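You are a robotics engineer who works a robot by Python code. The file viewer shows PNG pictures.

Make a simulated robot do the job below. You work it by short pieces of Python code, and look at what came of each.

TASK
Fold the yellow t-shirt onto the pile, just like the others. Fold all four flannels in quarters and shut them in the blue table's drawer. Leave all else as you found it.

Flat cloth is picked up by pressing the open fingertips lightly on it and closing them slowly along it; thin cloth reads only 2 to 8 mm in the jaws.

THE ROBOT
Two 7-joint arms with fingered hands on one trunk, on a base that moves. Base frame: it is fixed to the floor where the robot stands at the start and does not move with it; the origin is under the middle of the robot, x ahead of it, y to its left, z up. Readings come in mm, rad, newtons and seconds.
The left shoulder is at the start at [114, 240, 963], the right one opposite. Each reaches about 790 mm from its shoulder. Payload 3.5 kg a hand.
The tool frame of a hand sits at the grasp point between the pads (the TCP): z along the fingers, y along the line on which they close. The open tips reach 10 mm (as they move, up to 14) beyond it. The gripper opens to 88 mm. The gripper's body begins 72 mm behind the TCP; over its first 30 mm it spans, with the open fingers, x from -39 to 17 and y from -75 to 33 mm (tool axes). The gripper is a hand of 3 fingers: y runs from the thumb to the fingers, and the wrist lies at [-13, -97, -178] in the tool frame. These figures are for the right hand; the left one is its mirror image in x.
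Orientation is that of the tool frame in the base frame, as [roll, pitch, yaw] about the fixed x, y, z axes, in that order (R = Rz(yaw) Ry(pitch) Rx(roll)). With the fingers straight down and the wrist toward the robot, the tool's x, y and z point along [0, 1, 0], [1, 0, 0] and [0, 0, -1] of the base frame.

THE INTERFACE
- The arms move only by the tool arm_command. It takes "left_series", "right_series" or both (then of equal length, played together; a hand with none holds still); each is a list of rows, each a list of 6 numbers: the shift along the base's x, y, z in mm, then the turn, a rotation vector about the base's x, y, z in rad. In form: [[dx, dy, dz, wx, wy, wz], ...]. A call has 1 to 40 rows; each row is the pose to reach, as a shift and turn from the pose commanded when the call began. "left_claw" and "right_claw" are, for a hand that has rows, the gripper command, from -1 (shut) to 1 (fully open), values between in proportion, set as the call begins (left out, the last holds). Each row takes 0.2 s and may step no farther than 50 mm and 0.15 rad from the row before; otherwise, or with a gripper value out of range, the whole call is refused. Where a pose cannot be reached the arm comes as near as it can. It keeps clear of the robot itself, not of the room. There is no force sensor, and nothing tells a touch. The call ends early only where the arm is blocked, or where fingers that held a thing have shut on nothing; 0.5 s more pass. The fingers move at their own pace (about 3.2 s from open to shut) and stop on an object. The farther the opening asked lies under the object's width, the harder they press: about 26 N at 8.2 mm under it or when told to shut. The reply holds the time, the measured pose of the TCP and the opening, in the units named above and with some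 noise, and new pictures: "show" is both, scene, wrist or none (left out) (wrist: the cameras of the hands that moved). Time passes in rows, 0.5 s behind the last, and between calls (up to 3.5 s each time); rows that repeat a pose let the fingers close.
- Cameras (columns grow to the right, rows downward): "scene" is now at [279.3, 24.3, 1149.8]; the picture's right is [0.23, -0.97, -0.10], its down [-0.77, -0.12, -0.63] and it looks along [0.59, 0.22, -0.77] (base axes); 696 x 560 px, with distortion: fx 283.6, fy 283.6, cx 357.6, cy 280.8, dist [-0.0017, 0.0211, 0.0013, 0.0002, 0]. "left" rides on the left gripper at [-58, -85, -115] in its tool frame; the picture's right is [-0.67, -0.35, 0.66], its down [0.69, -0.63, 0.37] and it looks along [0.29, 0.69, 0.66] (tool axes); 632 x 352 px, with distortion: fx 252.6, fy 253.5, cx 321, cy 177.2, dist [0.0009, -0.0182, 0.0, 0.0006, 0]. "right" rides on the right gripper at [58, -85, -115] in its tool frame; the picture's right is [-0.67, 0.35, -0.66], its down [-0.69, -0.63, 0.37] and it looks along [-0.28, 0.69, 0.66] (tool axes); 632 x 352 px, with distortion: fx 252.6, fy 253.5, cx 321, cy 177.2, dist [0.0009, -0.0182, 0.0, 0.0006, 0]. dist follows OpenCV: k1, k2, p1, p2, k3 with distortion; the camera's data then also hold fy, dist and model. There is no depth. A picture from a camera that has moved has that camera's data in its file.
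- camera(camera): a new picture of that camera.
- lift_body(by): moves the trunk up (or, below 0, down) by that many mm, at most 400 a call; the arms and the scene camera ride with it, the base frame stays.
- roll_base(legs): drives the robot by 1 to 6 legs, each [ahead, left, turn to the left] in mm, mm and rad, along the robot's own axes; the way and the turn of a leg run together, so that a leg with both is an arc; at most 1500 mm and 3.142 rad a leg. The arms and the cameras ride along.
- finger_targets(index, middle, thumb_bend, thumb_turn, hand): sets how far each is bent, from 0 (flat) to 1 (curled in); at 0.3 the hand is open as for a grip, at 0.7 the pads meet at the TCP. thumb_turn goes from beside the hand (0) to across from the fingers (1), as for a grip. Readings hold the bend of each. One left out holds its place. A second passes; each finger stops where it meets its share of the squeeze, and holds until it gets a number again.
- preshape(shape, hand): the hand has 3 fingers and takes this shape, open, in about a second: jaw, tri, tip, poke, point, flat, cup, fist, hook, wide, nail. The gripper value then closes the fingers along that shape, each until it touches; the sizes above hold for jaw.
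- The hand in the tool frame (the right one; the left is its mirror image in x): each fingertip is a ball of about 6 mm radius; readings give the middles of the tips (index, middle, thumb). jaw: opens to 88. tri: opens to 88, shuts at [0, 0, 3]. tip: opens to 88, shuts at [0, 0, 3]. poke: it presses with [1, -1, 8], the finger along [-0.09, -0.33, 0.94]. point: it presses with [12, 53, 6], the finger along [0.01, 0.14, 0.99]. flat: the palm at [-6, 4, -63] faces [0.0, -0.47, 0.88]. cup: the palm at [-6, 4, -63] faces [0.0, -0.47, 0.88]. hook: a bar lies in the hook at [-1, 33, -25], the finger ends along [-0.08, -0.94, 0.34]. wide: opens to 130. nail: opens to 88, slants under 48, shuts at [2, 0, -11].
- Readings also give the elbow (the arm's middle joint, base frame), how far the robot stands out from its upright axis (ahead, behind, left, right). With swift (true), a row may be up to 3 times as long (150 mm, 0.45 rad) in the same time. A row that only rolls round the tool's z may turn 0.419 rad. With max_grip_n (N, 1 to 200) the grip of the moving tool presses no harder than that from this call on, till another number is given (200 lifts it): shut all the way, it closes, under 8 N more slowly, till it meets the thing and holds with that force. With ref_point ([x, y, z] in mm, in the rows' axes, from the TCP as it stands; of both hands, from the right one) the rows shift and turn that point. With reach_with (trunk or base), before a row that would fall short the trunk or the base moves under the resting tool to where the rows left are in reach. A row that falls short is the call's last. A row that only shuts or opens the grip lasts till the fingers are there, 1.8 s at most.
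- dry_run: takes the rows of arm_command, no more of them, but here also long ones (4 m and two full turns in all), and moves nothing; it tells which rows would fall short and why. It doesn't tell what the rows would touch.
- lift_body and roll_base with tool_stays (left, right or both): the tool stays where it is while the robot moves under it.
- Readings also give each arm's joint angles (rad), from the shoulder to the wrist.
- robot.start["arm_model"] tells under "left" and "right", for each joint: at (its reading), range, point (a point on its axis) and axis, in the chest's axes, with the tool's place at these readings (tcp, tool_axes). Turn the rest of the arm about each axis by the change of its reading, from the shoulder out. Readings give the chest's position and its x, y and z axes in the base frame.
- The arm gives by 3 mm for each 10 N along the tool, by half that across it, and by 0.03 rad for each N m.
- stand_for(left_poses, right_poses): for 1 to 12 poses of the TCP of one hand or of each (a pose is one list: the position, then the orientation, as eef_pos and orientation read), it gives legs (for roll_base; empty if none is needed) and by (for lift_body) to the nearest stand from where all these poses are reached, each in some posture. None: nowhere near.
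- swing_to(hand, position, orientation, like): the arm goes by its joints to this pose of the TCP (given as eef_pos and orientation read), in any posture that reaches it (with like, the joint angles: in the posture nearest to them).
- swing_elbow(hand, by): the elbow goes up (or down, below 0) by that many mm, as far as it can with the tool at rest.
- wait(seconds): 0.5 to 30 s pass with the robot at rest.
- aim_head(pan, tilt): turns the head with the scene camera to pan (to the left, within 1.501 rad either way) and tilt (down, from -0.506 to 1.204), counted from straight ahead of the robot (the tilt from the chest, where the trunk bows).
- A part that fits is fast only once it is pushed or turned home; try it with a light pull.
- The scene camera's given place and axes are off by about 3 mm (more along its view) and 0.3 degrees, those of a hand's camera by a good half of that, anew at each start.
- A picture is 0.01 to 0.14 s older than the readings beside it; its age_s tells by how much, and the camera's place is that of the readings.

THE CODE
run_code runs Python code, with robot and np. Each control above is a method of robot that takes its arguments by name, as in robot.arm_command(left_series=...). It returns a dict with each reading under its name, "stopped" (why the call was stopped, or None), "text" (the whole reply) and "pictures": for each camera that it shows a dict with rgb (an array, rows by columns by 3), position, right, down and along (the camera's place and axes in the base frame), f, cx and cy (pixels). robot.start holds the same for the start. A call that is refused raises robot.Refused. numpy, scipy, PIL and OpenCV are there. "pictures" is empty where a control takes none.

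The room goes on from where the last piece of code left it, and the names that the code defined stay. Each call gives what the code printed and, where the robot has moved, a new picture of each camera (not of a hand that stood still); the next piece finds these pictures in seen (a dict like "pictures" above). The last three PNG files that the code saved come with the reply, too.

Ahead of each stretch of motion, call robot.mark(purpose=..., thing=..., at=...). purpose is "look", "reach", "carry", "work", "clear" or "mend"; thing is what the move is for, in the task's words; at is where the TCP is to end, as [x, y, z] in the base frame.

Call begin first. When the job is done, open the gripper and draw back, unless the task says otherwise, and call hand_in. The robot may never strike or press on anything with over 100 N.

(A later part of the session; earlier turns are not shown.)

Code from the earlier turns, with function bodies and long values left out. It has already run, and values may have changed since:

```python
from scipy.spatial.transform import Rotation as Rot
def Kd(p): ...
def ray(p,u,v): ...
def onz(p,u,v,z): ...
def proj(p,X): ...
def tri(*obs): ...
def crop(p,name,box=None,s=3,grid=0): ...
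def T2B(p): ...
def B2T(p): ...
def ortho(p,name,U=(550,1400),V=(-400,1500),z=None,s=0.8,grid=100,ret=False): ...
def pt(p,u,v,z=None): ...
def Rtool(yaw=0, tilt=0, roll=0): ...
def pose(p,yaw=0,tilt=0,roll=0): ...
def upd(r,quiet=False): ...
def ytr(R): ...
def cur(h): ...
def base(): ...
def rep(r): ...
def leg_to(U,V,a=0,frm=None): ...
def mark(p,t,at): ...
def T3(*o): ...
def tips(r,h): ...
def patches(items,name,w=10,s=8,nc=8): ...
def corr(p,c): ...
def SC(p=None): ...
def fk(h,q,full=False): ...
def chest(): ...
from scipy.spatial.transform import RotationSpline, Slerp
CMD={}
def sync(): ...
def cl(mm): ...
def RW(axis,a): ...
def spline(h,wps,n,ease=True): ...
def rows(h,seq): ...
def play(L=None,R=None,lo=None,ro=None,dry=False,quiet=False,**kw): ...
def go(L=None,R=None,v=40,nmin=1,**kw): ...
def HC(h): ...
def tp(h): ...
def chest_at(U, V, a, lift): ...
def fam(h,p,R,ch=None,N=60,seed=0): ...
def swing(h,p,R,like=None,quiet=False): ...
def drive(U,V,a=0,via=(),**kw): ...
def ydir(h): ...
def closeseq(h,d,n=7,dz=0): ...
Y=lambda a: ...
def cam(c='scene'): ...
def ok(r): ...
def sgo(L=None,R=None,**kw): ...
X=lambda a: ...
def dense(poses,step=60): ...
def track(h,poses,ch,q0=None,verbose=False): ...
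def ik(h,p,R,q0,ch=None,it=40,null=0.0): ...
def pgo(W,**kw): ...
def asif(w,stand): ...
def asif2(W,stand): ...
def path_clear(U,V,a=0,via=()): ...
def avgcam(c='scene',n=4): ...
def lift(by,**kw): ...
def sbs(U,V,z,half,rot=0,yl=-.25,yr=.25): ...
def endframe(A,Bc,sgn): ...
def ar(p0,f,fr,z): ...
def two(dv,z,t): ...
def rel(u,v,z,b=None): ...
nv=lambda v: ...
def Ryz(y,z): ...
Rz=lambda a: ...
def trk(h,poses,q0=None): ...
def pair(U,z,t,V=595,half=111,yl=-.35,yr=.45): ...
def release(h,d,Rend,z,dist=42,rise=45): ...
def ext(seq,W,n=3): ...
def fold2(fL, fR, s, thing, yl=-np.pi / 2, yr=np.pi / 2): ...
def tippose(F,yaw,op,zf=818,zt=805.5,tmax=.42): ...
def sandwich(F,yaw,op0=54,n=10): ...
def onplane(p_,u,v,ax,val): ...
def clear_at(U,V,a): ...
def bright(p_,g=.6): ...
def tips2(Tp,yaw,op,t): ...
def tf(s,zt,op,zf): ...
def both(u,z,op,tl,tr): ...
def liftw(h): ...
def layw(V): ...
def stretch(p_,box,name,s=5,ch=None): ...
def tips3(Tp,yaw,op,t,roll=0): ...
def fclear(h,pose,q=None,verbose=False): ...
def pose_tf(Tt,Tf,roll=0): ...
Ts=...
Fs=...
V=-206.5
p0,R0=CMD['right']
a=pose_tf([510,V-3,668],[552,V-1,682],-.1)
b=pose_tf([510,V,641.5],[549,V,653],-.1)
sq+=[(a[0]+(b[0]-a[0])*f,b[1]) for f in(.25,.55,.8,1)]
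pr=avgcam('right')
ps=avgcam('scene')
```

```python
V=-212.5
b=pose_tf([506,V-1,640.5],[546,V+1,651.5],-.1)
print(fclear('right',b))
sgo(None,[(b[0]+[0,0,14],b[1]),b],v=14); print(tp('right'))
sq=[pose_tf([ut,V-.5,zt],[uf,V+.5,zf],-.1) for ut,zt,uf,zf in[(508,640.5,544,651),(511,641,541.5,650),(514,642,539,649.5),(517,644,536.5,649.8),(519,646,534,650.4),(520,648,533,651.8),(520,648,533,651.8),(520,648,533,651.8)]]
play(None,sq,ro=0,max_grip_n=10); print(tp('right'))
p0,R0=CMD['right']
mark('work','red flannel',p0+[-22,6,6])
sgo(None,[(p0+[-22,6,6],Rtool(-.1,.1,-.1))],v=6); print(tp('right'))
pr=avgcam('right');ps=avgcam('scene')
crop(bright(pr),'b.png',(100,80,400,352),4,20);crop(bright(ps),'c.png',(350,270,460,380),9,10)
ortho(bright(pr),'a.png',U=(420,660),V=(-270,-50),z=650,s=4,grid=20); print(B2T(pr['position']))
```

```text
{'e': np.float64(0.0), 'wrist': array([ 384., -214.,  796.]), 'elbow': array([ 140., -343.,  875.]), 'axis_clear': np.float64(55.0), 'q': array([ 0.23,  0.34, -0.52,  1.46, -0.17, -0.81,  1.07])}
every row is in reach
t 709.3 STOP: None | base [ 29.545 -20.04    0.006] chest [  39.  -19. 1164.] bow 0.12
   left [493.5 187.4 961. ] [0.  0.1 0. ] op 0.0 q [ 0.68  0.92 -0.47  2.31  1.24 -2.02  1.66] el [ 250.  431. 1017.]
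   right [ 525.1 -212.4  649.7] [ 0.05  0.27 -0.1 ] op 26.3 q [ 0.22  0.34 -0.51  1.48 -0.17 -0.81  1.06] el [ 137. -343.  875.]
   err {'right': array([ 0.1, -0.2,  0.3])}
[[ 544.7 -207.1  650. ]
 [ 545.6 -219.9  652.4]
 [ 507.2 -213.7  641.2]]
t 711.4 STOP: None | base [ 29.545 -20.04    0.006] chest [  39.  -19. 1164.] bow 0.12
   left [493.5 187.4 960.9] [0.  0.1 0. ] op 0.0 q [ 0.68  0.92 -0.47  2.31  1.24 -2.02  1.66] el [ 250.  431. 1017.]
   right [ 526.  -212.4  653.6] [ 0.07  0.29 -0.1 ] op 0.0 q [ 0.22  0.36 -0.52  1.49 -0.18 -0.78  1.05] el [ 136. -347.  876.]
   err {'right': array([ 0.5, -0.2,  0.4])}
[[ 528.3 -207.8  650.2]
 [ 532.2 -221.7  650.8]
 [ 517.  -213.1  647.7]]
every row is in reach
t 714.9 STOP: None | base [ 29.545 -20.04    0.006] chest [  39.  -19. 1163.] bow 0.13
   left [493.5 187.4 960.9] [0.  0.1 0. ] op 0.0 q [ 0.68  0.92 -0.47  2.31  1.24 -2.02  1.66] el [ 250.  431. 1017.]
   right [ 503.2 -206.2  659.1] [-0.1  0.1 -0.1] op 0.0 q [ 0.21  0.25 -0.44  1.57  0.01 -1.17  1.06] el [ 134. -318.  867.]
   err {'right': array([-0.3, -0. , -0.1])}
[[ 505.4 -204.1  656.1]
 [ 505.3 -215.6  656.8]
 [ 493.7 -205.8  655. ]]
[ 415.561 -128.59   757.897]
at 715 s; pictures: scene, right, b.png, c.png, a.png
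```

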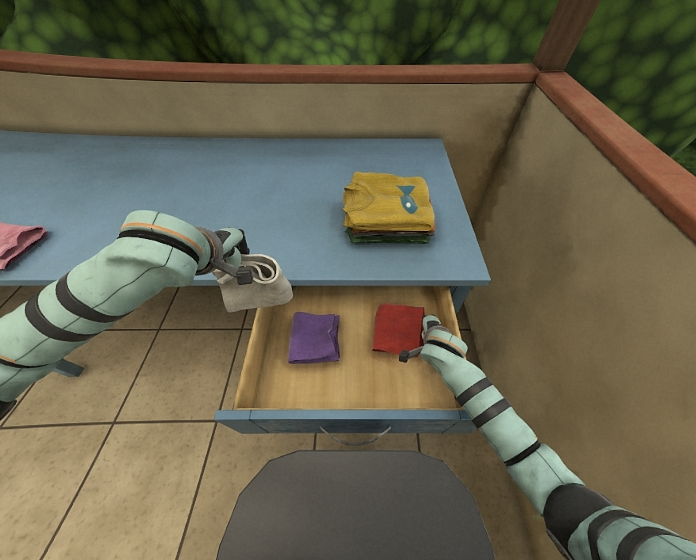

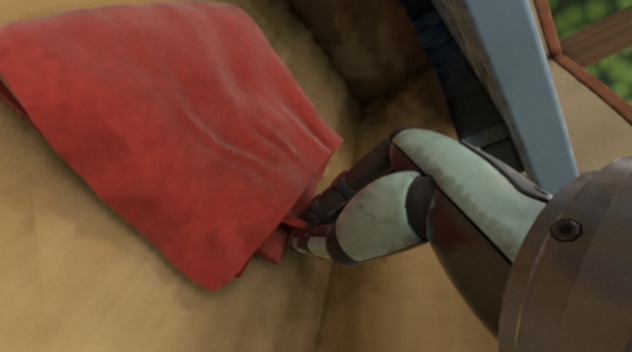

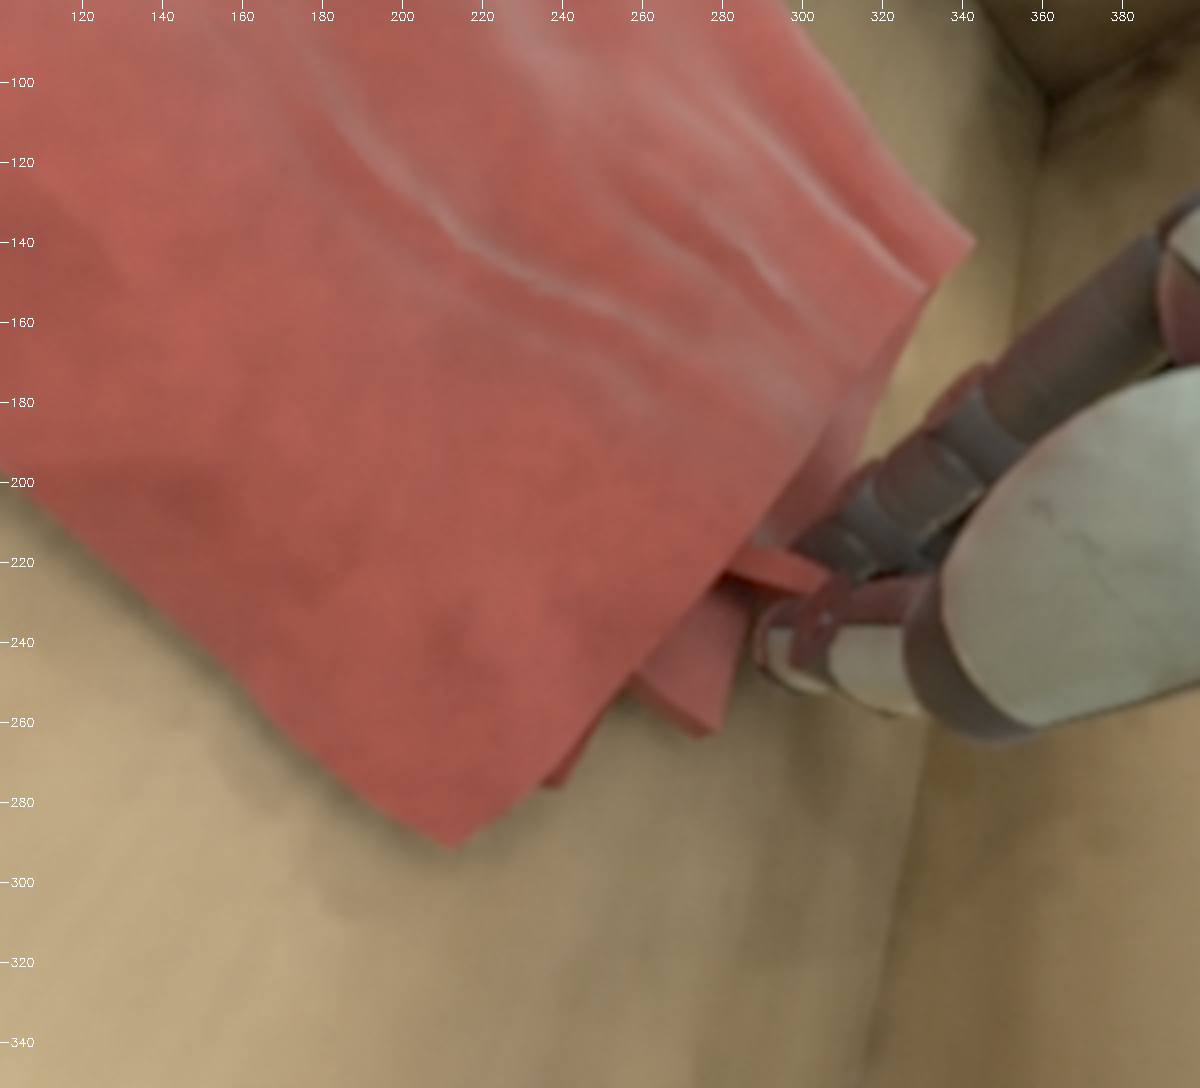

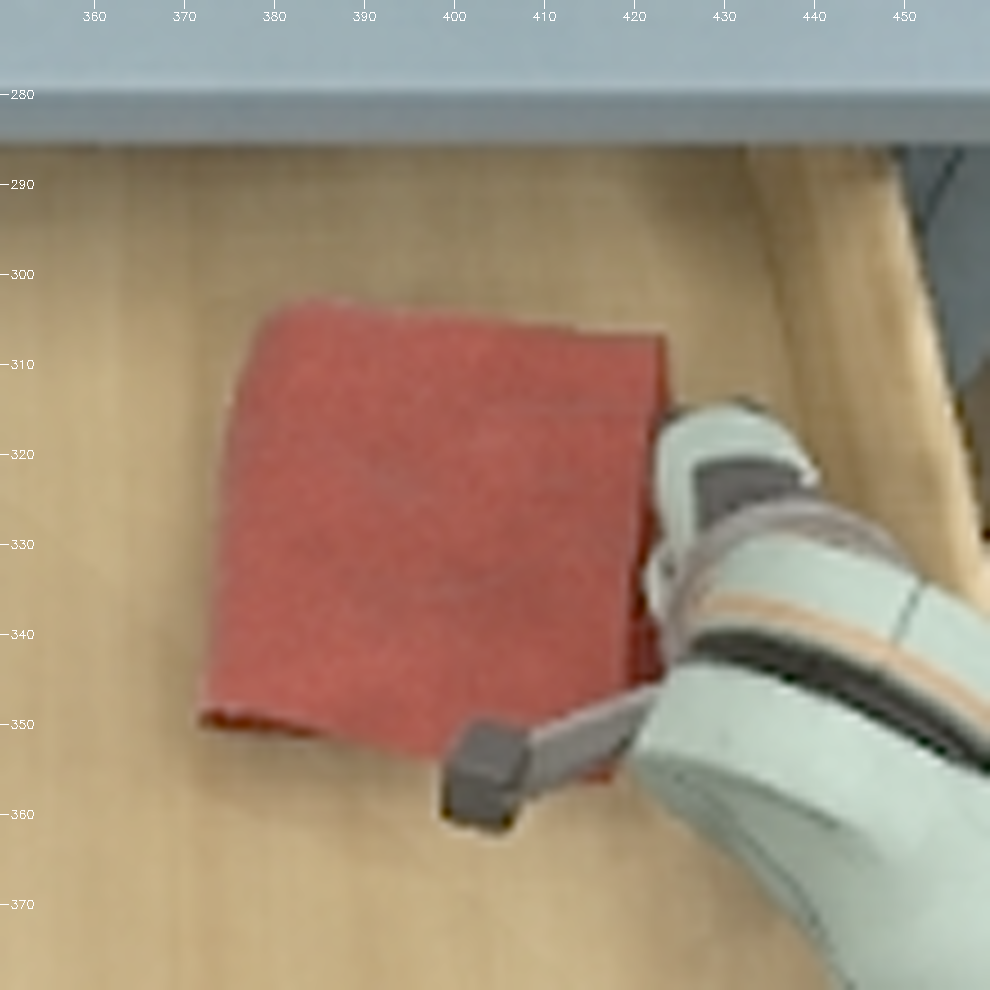

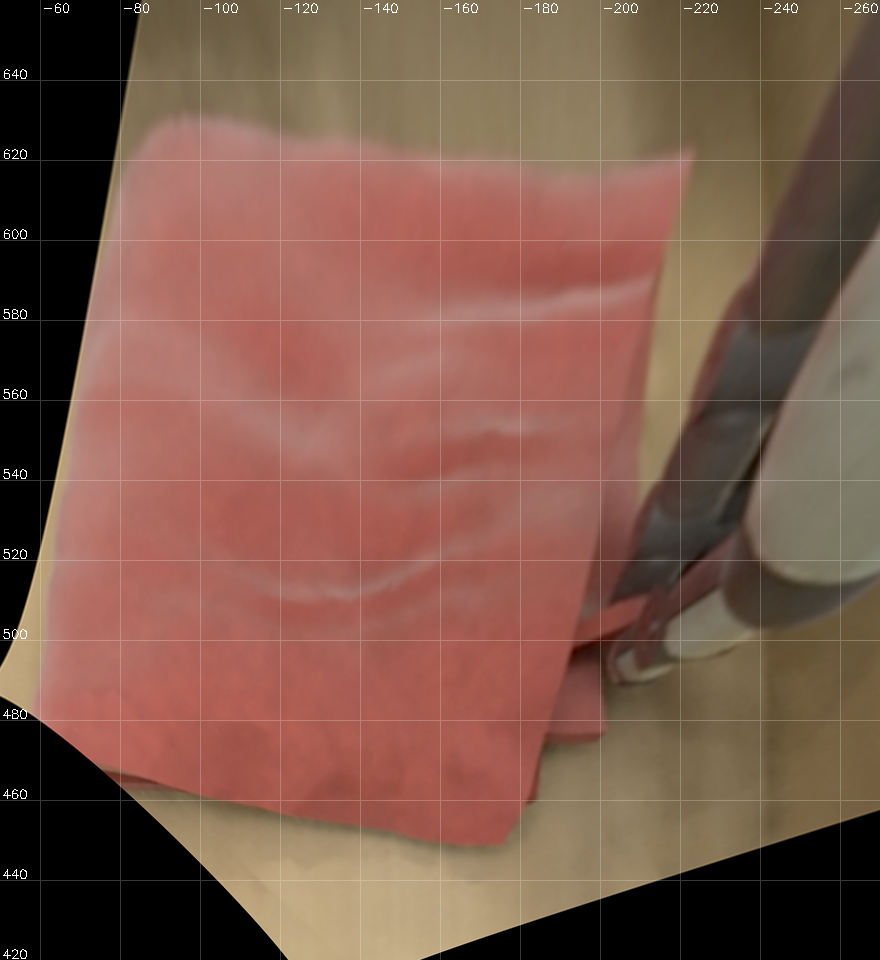

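```python
C=np.array([535,-65,0.]); p0,R0=CMD['right']
w=[]
for f in(.33,.66,1):
    a_=-.88*f; w.append((C+Rot.from_euler('z',a_).apply(p0-C)+[0,0,-3*f],Rtool(-.1+a_*.8,.1-.1*f,-.1*(1-f))))
print([x[0].round(0) for x in w],fclear('right',w[-1]))
mark('mend','red flannel',w[-1][0])
sgo(None,w,v=22)
pr=avgcam('right');ps=avgcam('scene')
crop(bright(pr),'b.png',None,2,50);crop(bright(ps),'c.png',(330,280,450,400),8,10)
ortho(bright(pr),'a.png',U=(360,620),V=(-230,30),z=650,s=4,grid=20); print(B2T(pr['position']),tp('right'))
```

```text
[array([ 464., -191.,  658.]), array([ 431., -166.,  657.]), array([ 406., -131.,  656.])] {'e': np.float64(0.0), 'wrist': array([329., -70., 834.]), 'elbow': array([  67., -181.,  867.]), 'axis_clear': np.float64(71.0), 'q': array([-0.  , -0.23, -0.38,  1.58, -0.4 , -1.58,  1.73])}
every row is in reach
t 718.2 STOP: None | base [ 29.545 -20.04    0.006] chest [  39.  -18. 1164.] bow 0.12
   left [493.5 188.  960.7] [0.  0.1 0. ] op 0.0 q [ 0.68  0.92 -0.47  2.31  1.24 -2.02  1.66] el [ 250.  431. 1017.]
   right [ 406.7 -131.5  656.2] [-0.81 -0.    0.  ] op 0.0 q [ 0.09 -0.04 -0.55  1.6  -0.14 -1.78  1.96] el [  90. -230.  859.]
   err {'right': array([ 0.6, -0.8, -0. ])}
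[389.028 -31.307 770.644] [[ 409.8 -130.8  653.3]
 [ 402.3 -139.6  652.7]
 [ 398.2 -126.   653.1]]
at 718 s; pictures: scene, right, b.png, c.png, a.png
```

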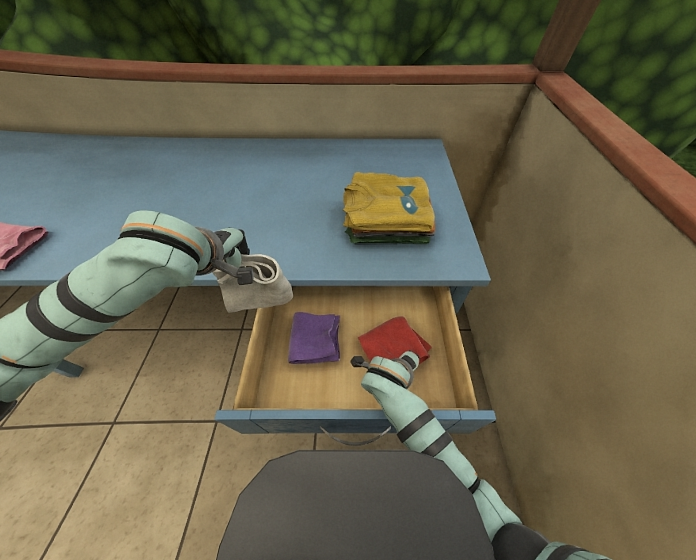

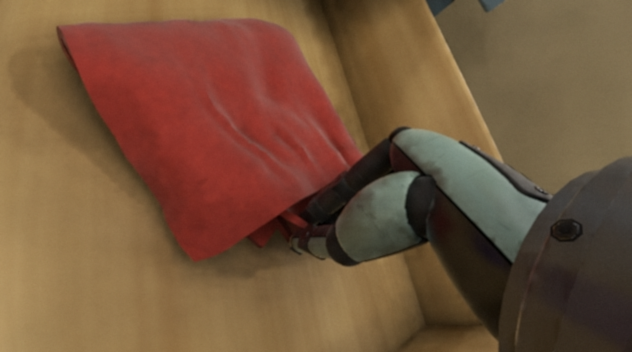

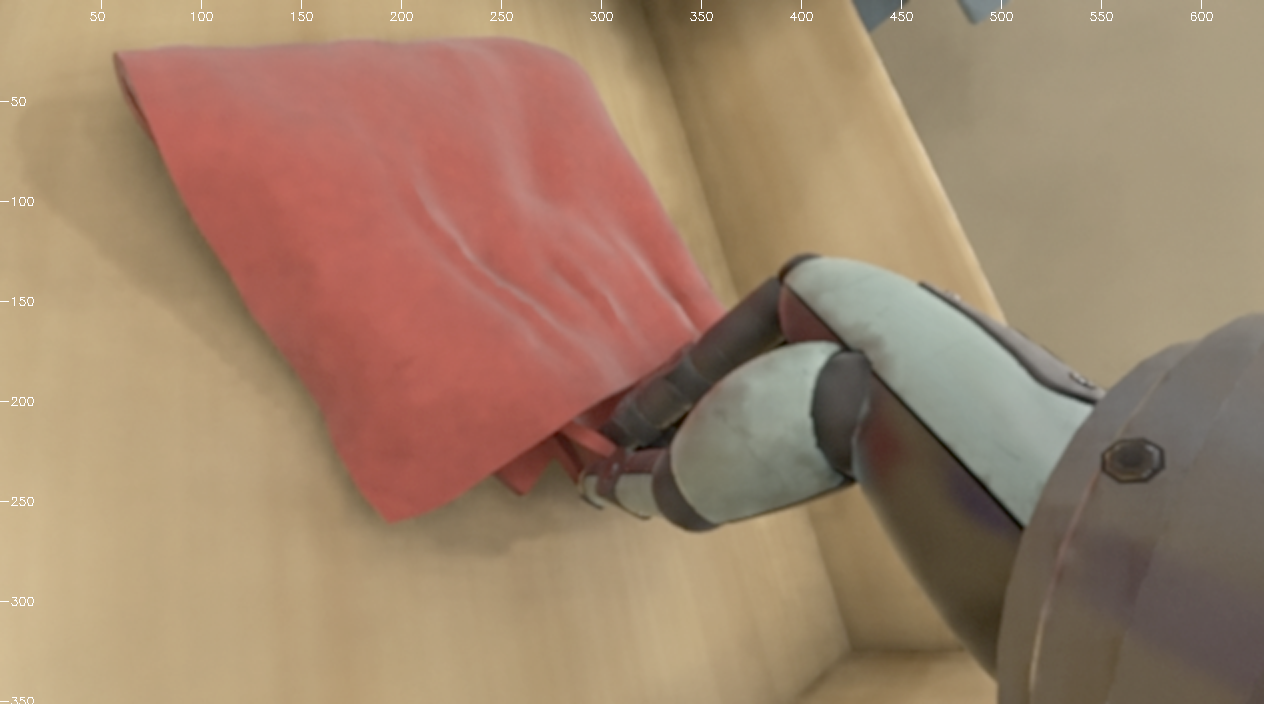

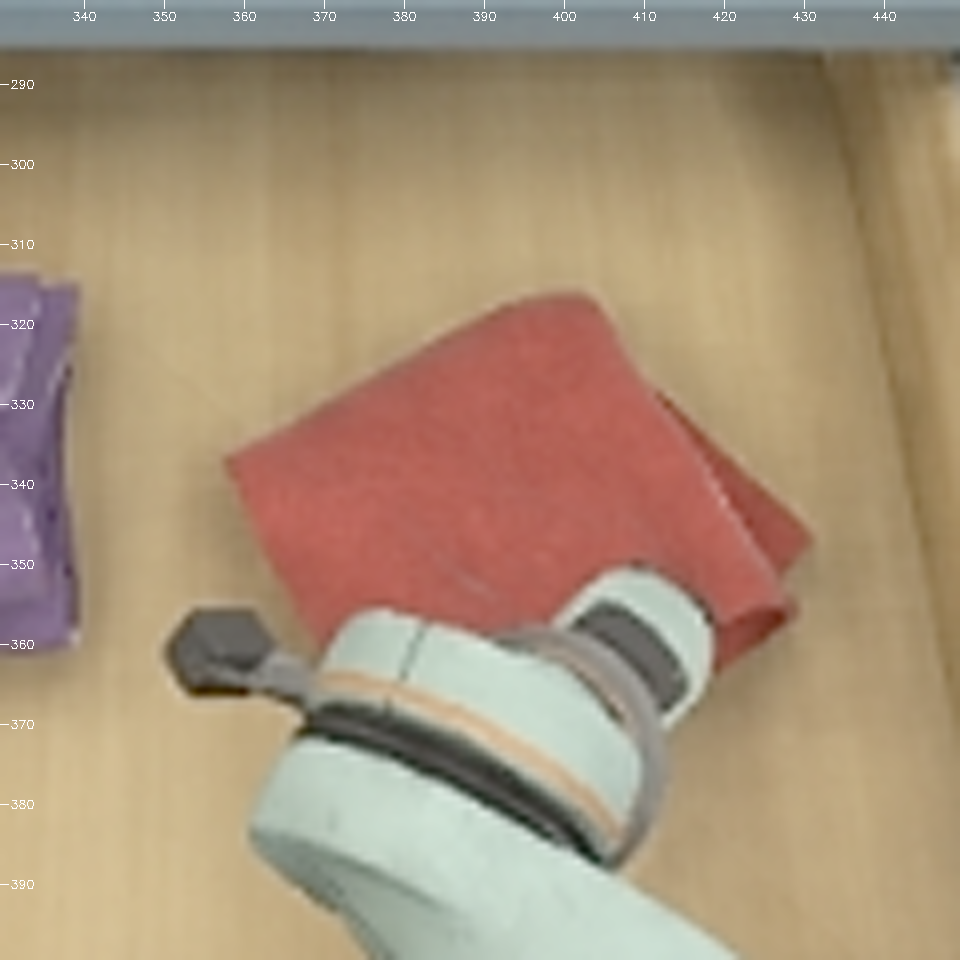

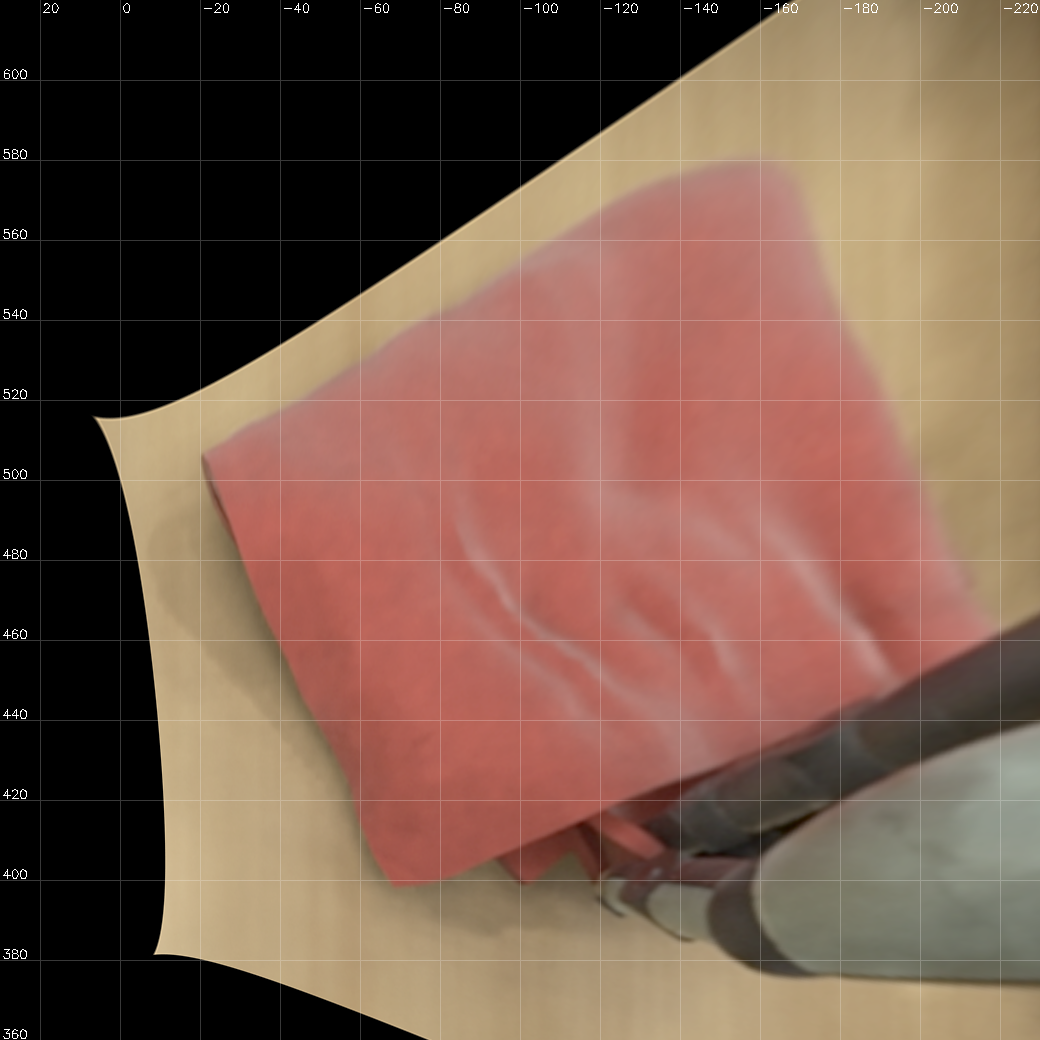

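```python
p0,R0=CMD['right']
mark('clear','red flannel',p0+[0,0,25])
play(None,[(p0,R0)],ro=27)
T0=np.array([425,-162,655.]);F0=np.array([462,-148,660.])
a=pose_tf(T0+[0,0,26],F0+[0,0,26])
mark('reach','red flannel',a[0])
sgo(None,[(p0+[-6,-4,22],Rtool(-.7,0)),a],v=36)
pr=avgcam('right');ps=avgcam('scene')
crop(bright(pr),'b.png',None,2,50);crop(bright(ps),'c.png',(330,280,450,400),8,10)
ortho(bright(pr),'a.png',U=(360,620),V=(-260,0),z=655,s=4,grid=20); print(B2T(pr['position']),tp('right'))
```

```text
t 719.2 STOP: None | base [ 29.545 -20.04    0.006] chest [  39.  -18. 1164.] bow 0.12
   left [493.5 188.  960.8] [0.  0.1 0. ] op 0.0 q [ 0.68  0.92 -0.47  2.31  1.24 -2.02  1.66] el [ 250.  431. 1017.]
   right [ 406.6 -131.4  656.2] [-0.81 -0.    0.  ] op 26.6 q [ 0.09 -0.04 -0.55  1.6  -0.14 -1.78  1.96] el [  90. -230.  859.]
   err {'right': array([ 0.5, -0.7, -0. ])}
every row is in reach
t 722.6 STOP: None | base [ 29.545 -20.04    0.006] chest [  39.  -19. 1164.] bow 0.12
   left [493.5 187.3 960.9] [0.  0.1 0. ] op 0.0 q [ 0.68  0.92 -0.47  2.31  1.24 -2.02  1.66] el [ 250.  431. 1017.]
   right [ 443.6 -155.   686.8] [ 0.36  0.13 -0.  ] op 26.6 q [ 0.35  0.72 -0.94  1.85  0.24 -0.96  1.19] el [ 171. -432.  928.]
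   err {'right': array([ 0.5,  0.2, -0.2])}
[ 331.793 -135.32   789.169] [[ 459.2 -143.8  685.9]
 [ 465.1 -157.   686.6]
 [ 424.9 -162.6  680.9]]
at 723 s; pictures: scene, right, b.png, c.png, a.png
```

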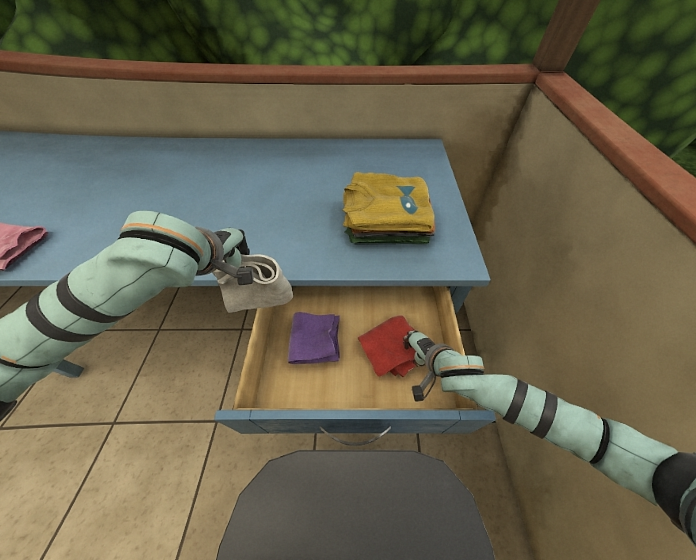

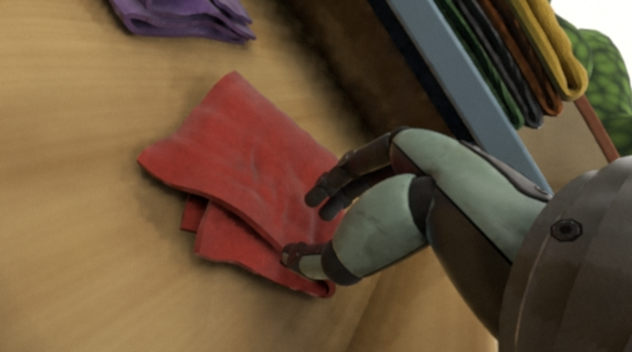

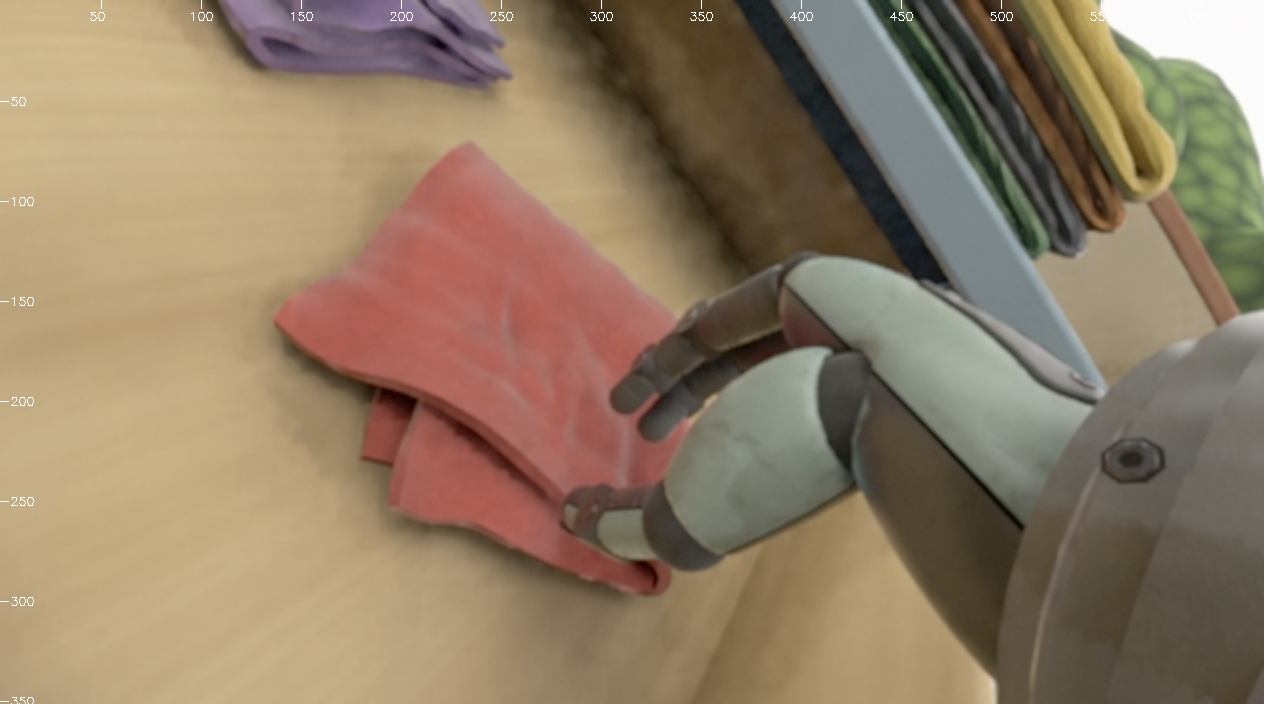

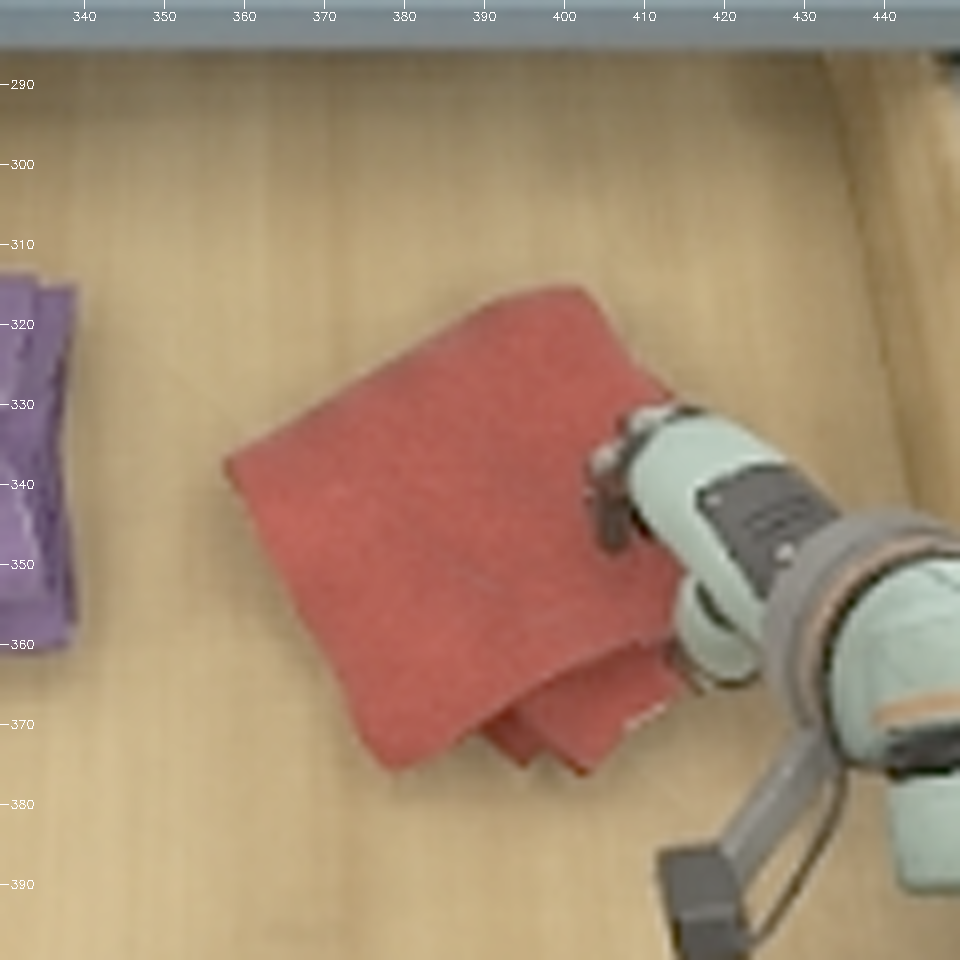

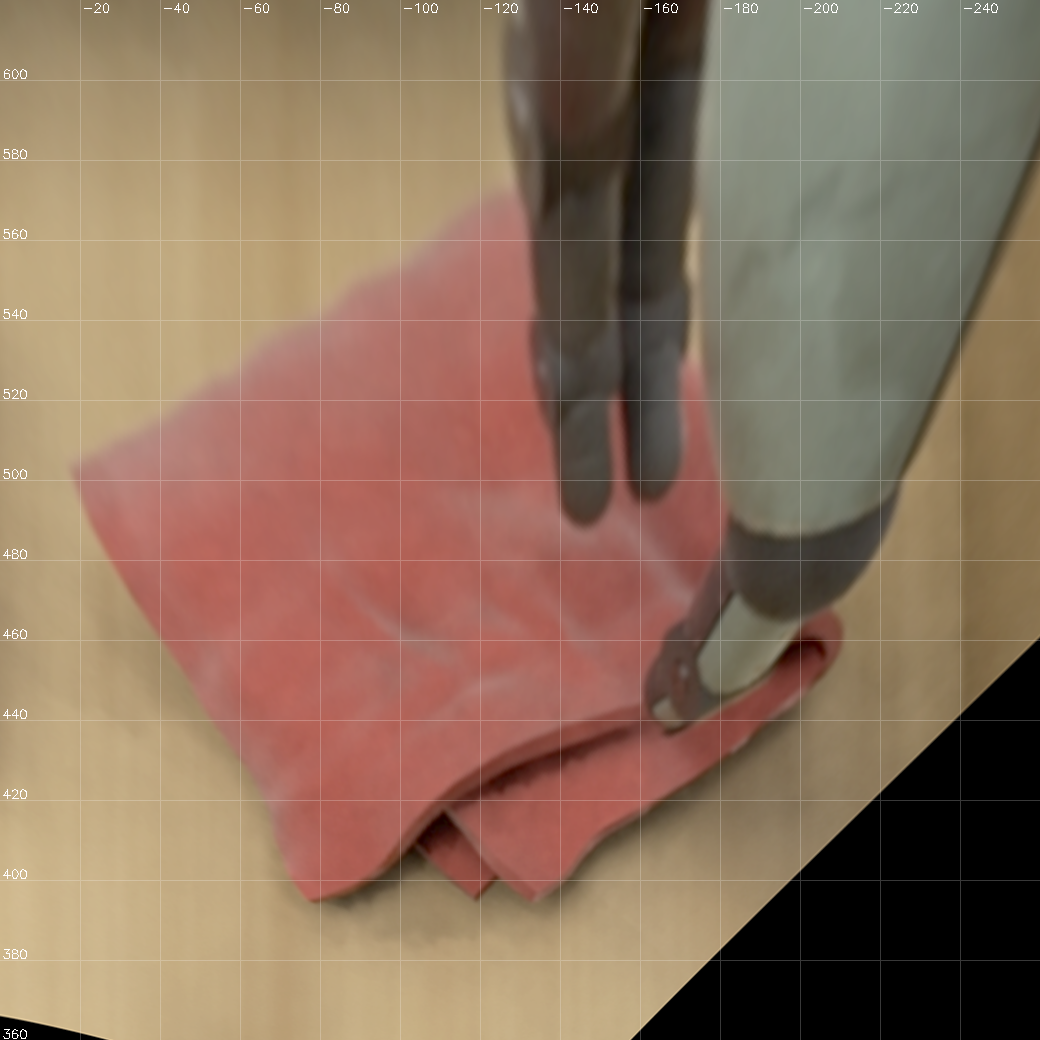

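```python
crop(bright(pr),'b.png',(120,130,360,310),5,20)
print(T3((ps,402.7,376),(pr,196,254)),T3((ps,378.5,375.5),(pr,138,158)),T3((ps,395,375.3),(pr,181,228)))
for z in(650,655,660,665,670): print(z,'L1 top edge',pt(ps,406,360.3,z).round(0),pt(pr,252,221,z).round(0),'| L2 edge',pt(ps,411,368.5,z).round(0),pt(pr,245,266,z).round(0))
```

```text
(array([ 400.7, -134.1,  644. ]), [0.3, 0.3]) (array([400.4, -72.9, 646.5]), [0.5, 0.5]) (array([ 405.7, -116.2,  634.4]), [0.1, 0.1])
650 L1 top edge [ 440. -146.  650.] [ 439. -135.  650.] | L2 edge [ 418. -156.  650.] [ 418. -155.  650.]
655 L1 top edge [ 438. -145.  655.] [ 435. -135.  655.] | L2 edge [ 416. -155.  655.] [ 415. -155.  655.]
660 L1 top edge [ 436. -144.  660.] [ 431. -135.  660.] | L2 edge [ 415. -154.  660.] [ 411. -154.  660.]
665 L1 top edge [ 434. -143.  665.] [ 427. -135.  665.] | L2 edge [ 413. -153.  665.] [ 408. -153.  665.]
670 L1 top edge [ 432. -142.  670.] [ 423. -135.  670.] | L2 edge [ 411. -152.  670.] [ 405. -152.  670.]
at 723 s; pictures: b.png
```

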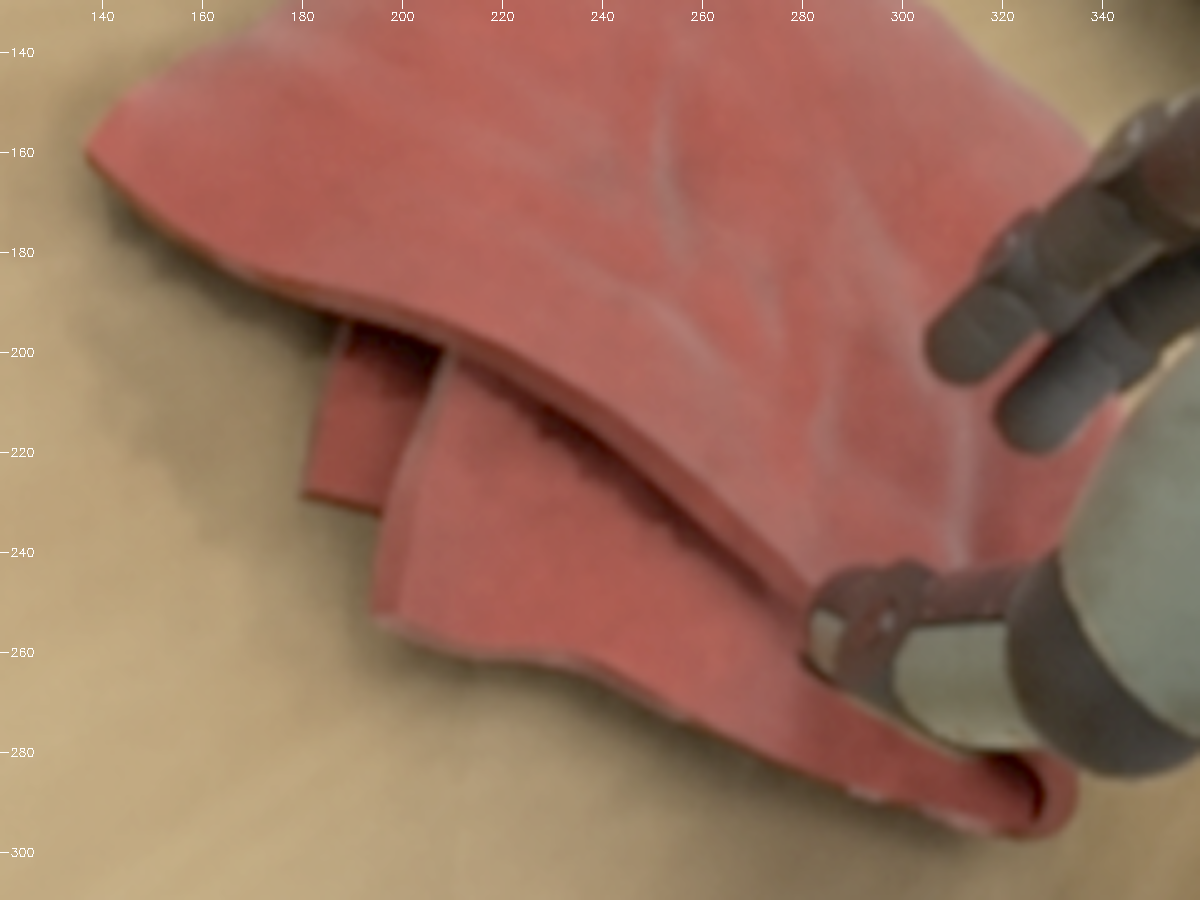

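```python
n_=np.array([.935,.355,0]); E0=np.array([437,-152,0.])
def pp(st,zt,sf,zf): return pose_tf(E0+n_*st+[0,0,zt],E0+n_*sf+[0,0,zf])
b=pp(-10,653,29,659.5); print(fclear('right',b))
sgo(None,[b],v=10); print(tp('right'))
pr=avgcam('right');crop(bright(pr),'a.png',(150,110,400,320),5,20)
sq=[pp(*x) for x in[(-8,653,28,659.5),(-5,653,25.5,658.5),(-2,653.5,23,658.5),(1,654.5,20.5,658.5),(3.5,656,18,659),(4,657.5,17,660),(4,657.5,17,660),(4,657.5,17,660)]]
print([fclear('right',s_)['axis_clear'] for s_ in sq[1:6]])
play(None,sq,ro=0,max_grip_n=10); print(tp('right'))
p0,R0=CMD['right']
mark('work','red flannel',p0+[0,-32,14])
sgo(None,[(p0+[0,-4,16],Rtool(.38,.1)),(p0+[0,-20,24],Rtool(.45,.05))],v=10); print(tp('right'))
pr=avgcam('right');ps=avgcam('scene')
crop(bright(pr),'b.png',None,2,50);crop(bright(ps),'c.png',(330,280,450,400),8,10)
```

```text
{'e': np.float64(0.0), 'wrist': array([ 333., -205.,  819.]), 'elbow': array([ 165., -418.,  915.]), 'axis_clear': np.float64(64.0), 'q': array([ 0.33,  0.65, -0.95,  1.72,  0.1 , -0.83,  1.19])}
every row is in reach
t 723.6 STOP: None | base [ 29.545 -20.04    0.006] chest [  39.  -19. 1164.] bow 0.12
   left [493.5 187.3 960.9] [0.  0.1 0. ] op 0.0 q [ 0.68  0.92 -0.47  2.31  1.24 -2.02  1.66] el [ 250.  431. 1017.]
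   right [ 445.1 -149.1  659.2] [ 0.36  0.16 -0.01] op 26.6 q [ 0.32  0.65 -0.95  1.74  0.1  -0.84  1.19] el [ 163. -418.  915.]
   err {'right': array([-0.2, -0.3, -0.5])}
[[ 460.6 -137.9  659. ]
 [ 466.5 -151.   659.8]
 [ 426.6 -156.8  652.6]]
[np.float64(62.0), np.float64(59.0), np.float64(58.0), np.float64(59.0), np.float64(62.0)]
t 725.4 STOP: None | base [ 29.545 -20.04    0.006] chest [  39.  -19. 1164.] bow 0.12
   left [493.4 187.3 960.9] [0.  0.1 0. ] op 0.0 q [ 0.68  0.92 -0.47  2.31  1.24 -2.02  1.66] el [ 250.  431. 1017.]
   right [ 446.2 -147.7  662.3] [0.36 0.19 0.  ] op 0.0 q [ 0.3   0.65 -0.93  1.74  0.05 -0.81  1.19] el [ 158. -418.  914.]
   err {'right': array([-0. ,  0.8,  0.1])}
[[ 450.4 -140.9  659. ]
 [ 451.8 -156.5  659. ]
 [ 440.  -151.7  656.9]]
every row is in reach
t 727.2 STOP: None | base [ 29.545 -20.04    0.006] chest [  39.  -19. 1163.] bow 0.13
   left [493.5 187.2 960.9] [0.  0.1 0. ] op 0.0 q [ 0.68  0.92 -0.47  2.31  1.24 -2.02  1.66] el [ 250.  431. 1017.]
   right [ 446.  -168.6  685.8] [0.45 0.05 0.  ] op 0.0 q [ 0.46  0.81 -1.02  1.83  0.43 -0.91  1.09] el [ 197. -448.  953.]
   err {'right': array([-0.2, -0.1, -0.4])}
[[ 448.6 -163.4  681.9]
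 [ 451.5 -173.9  682. ]
 [ 437.6 -172.5  681.7]]
at 727 s; pictures: scene, right, a.png, b.png, c.png
```

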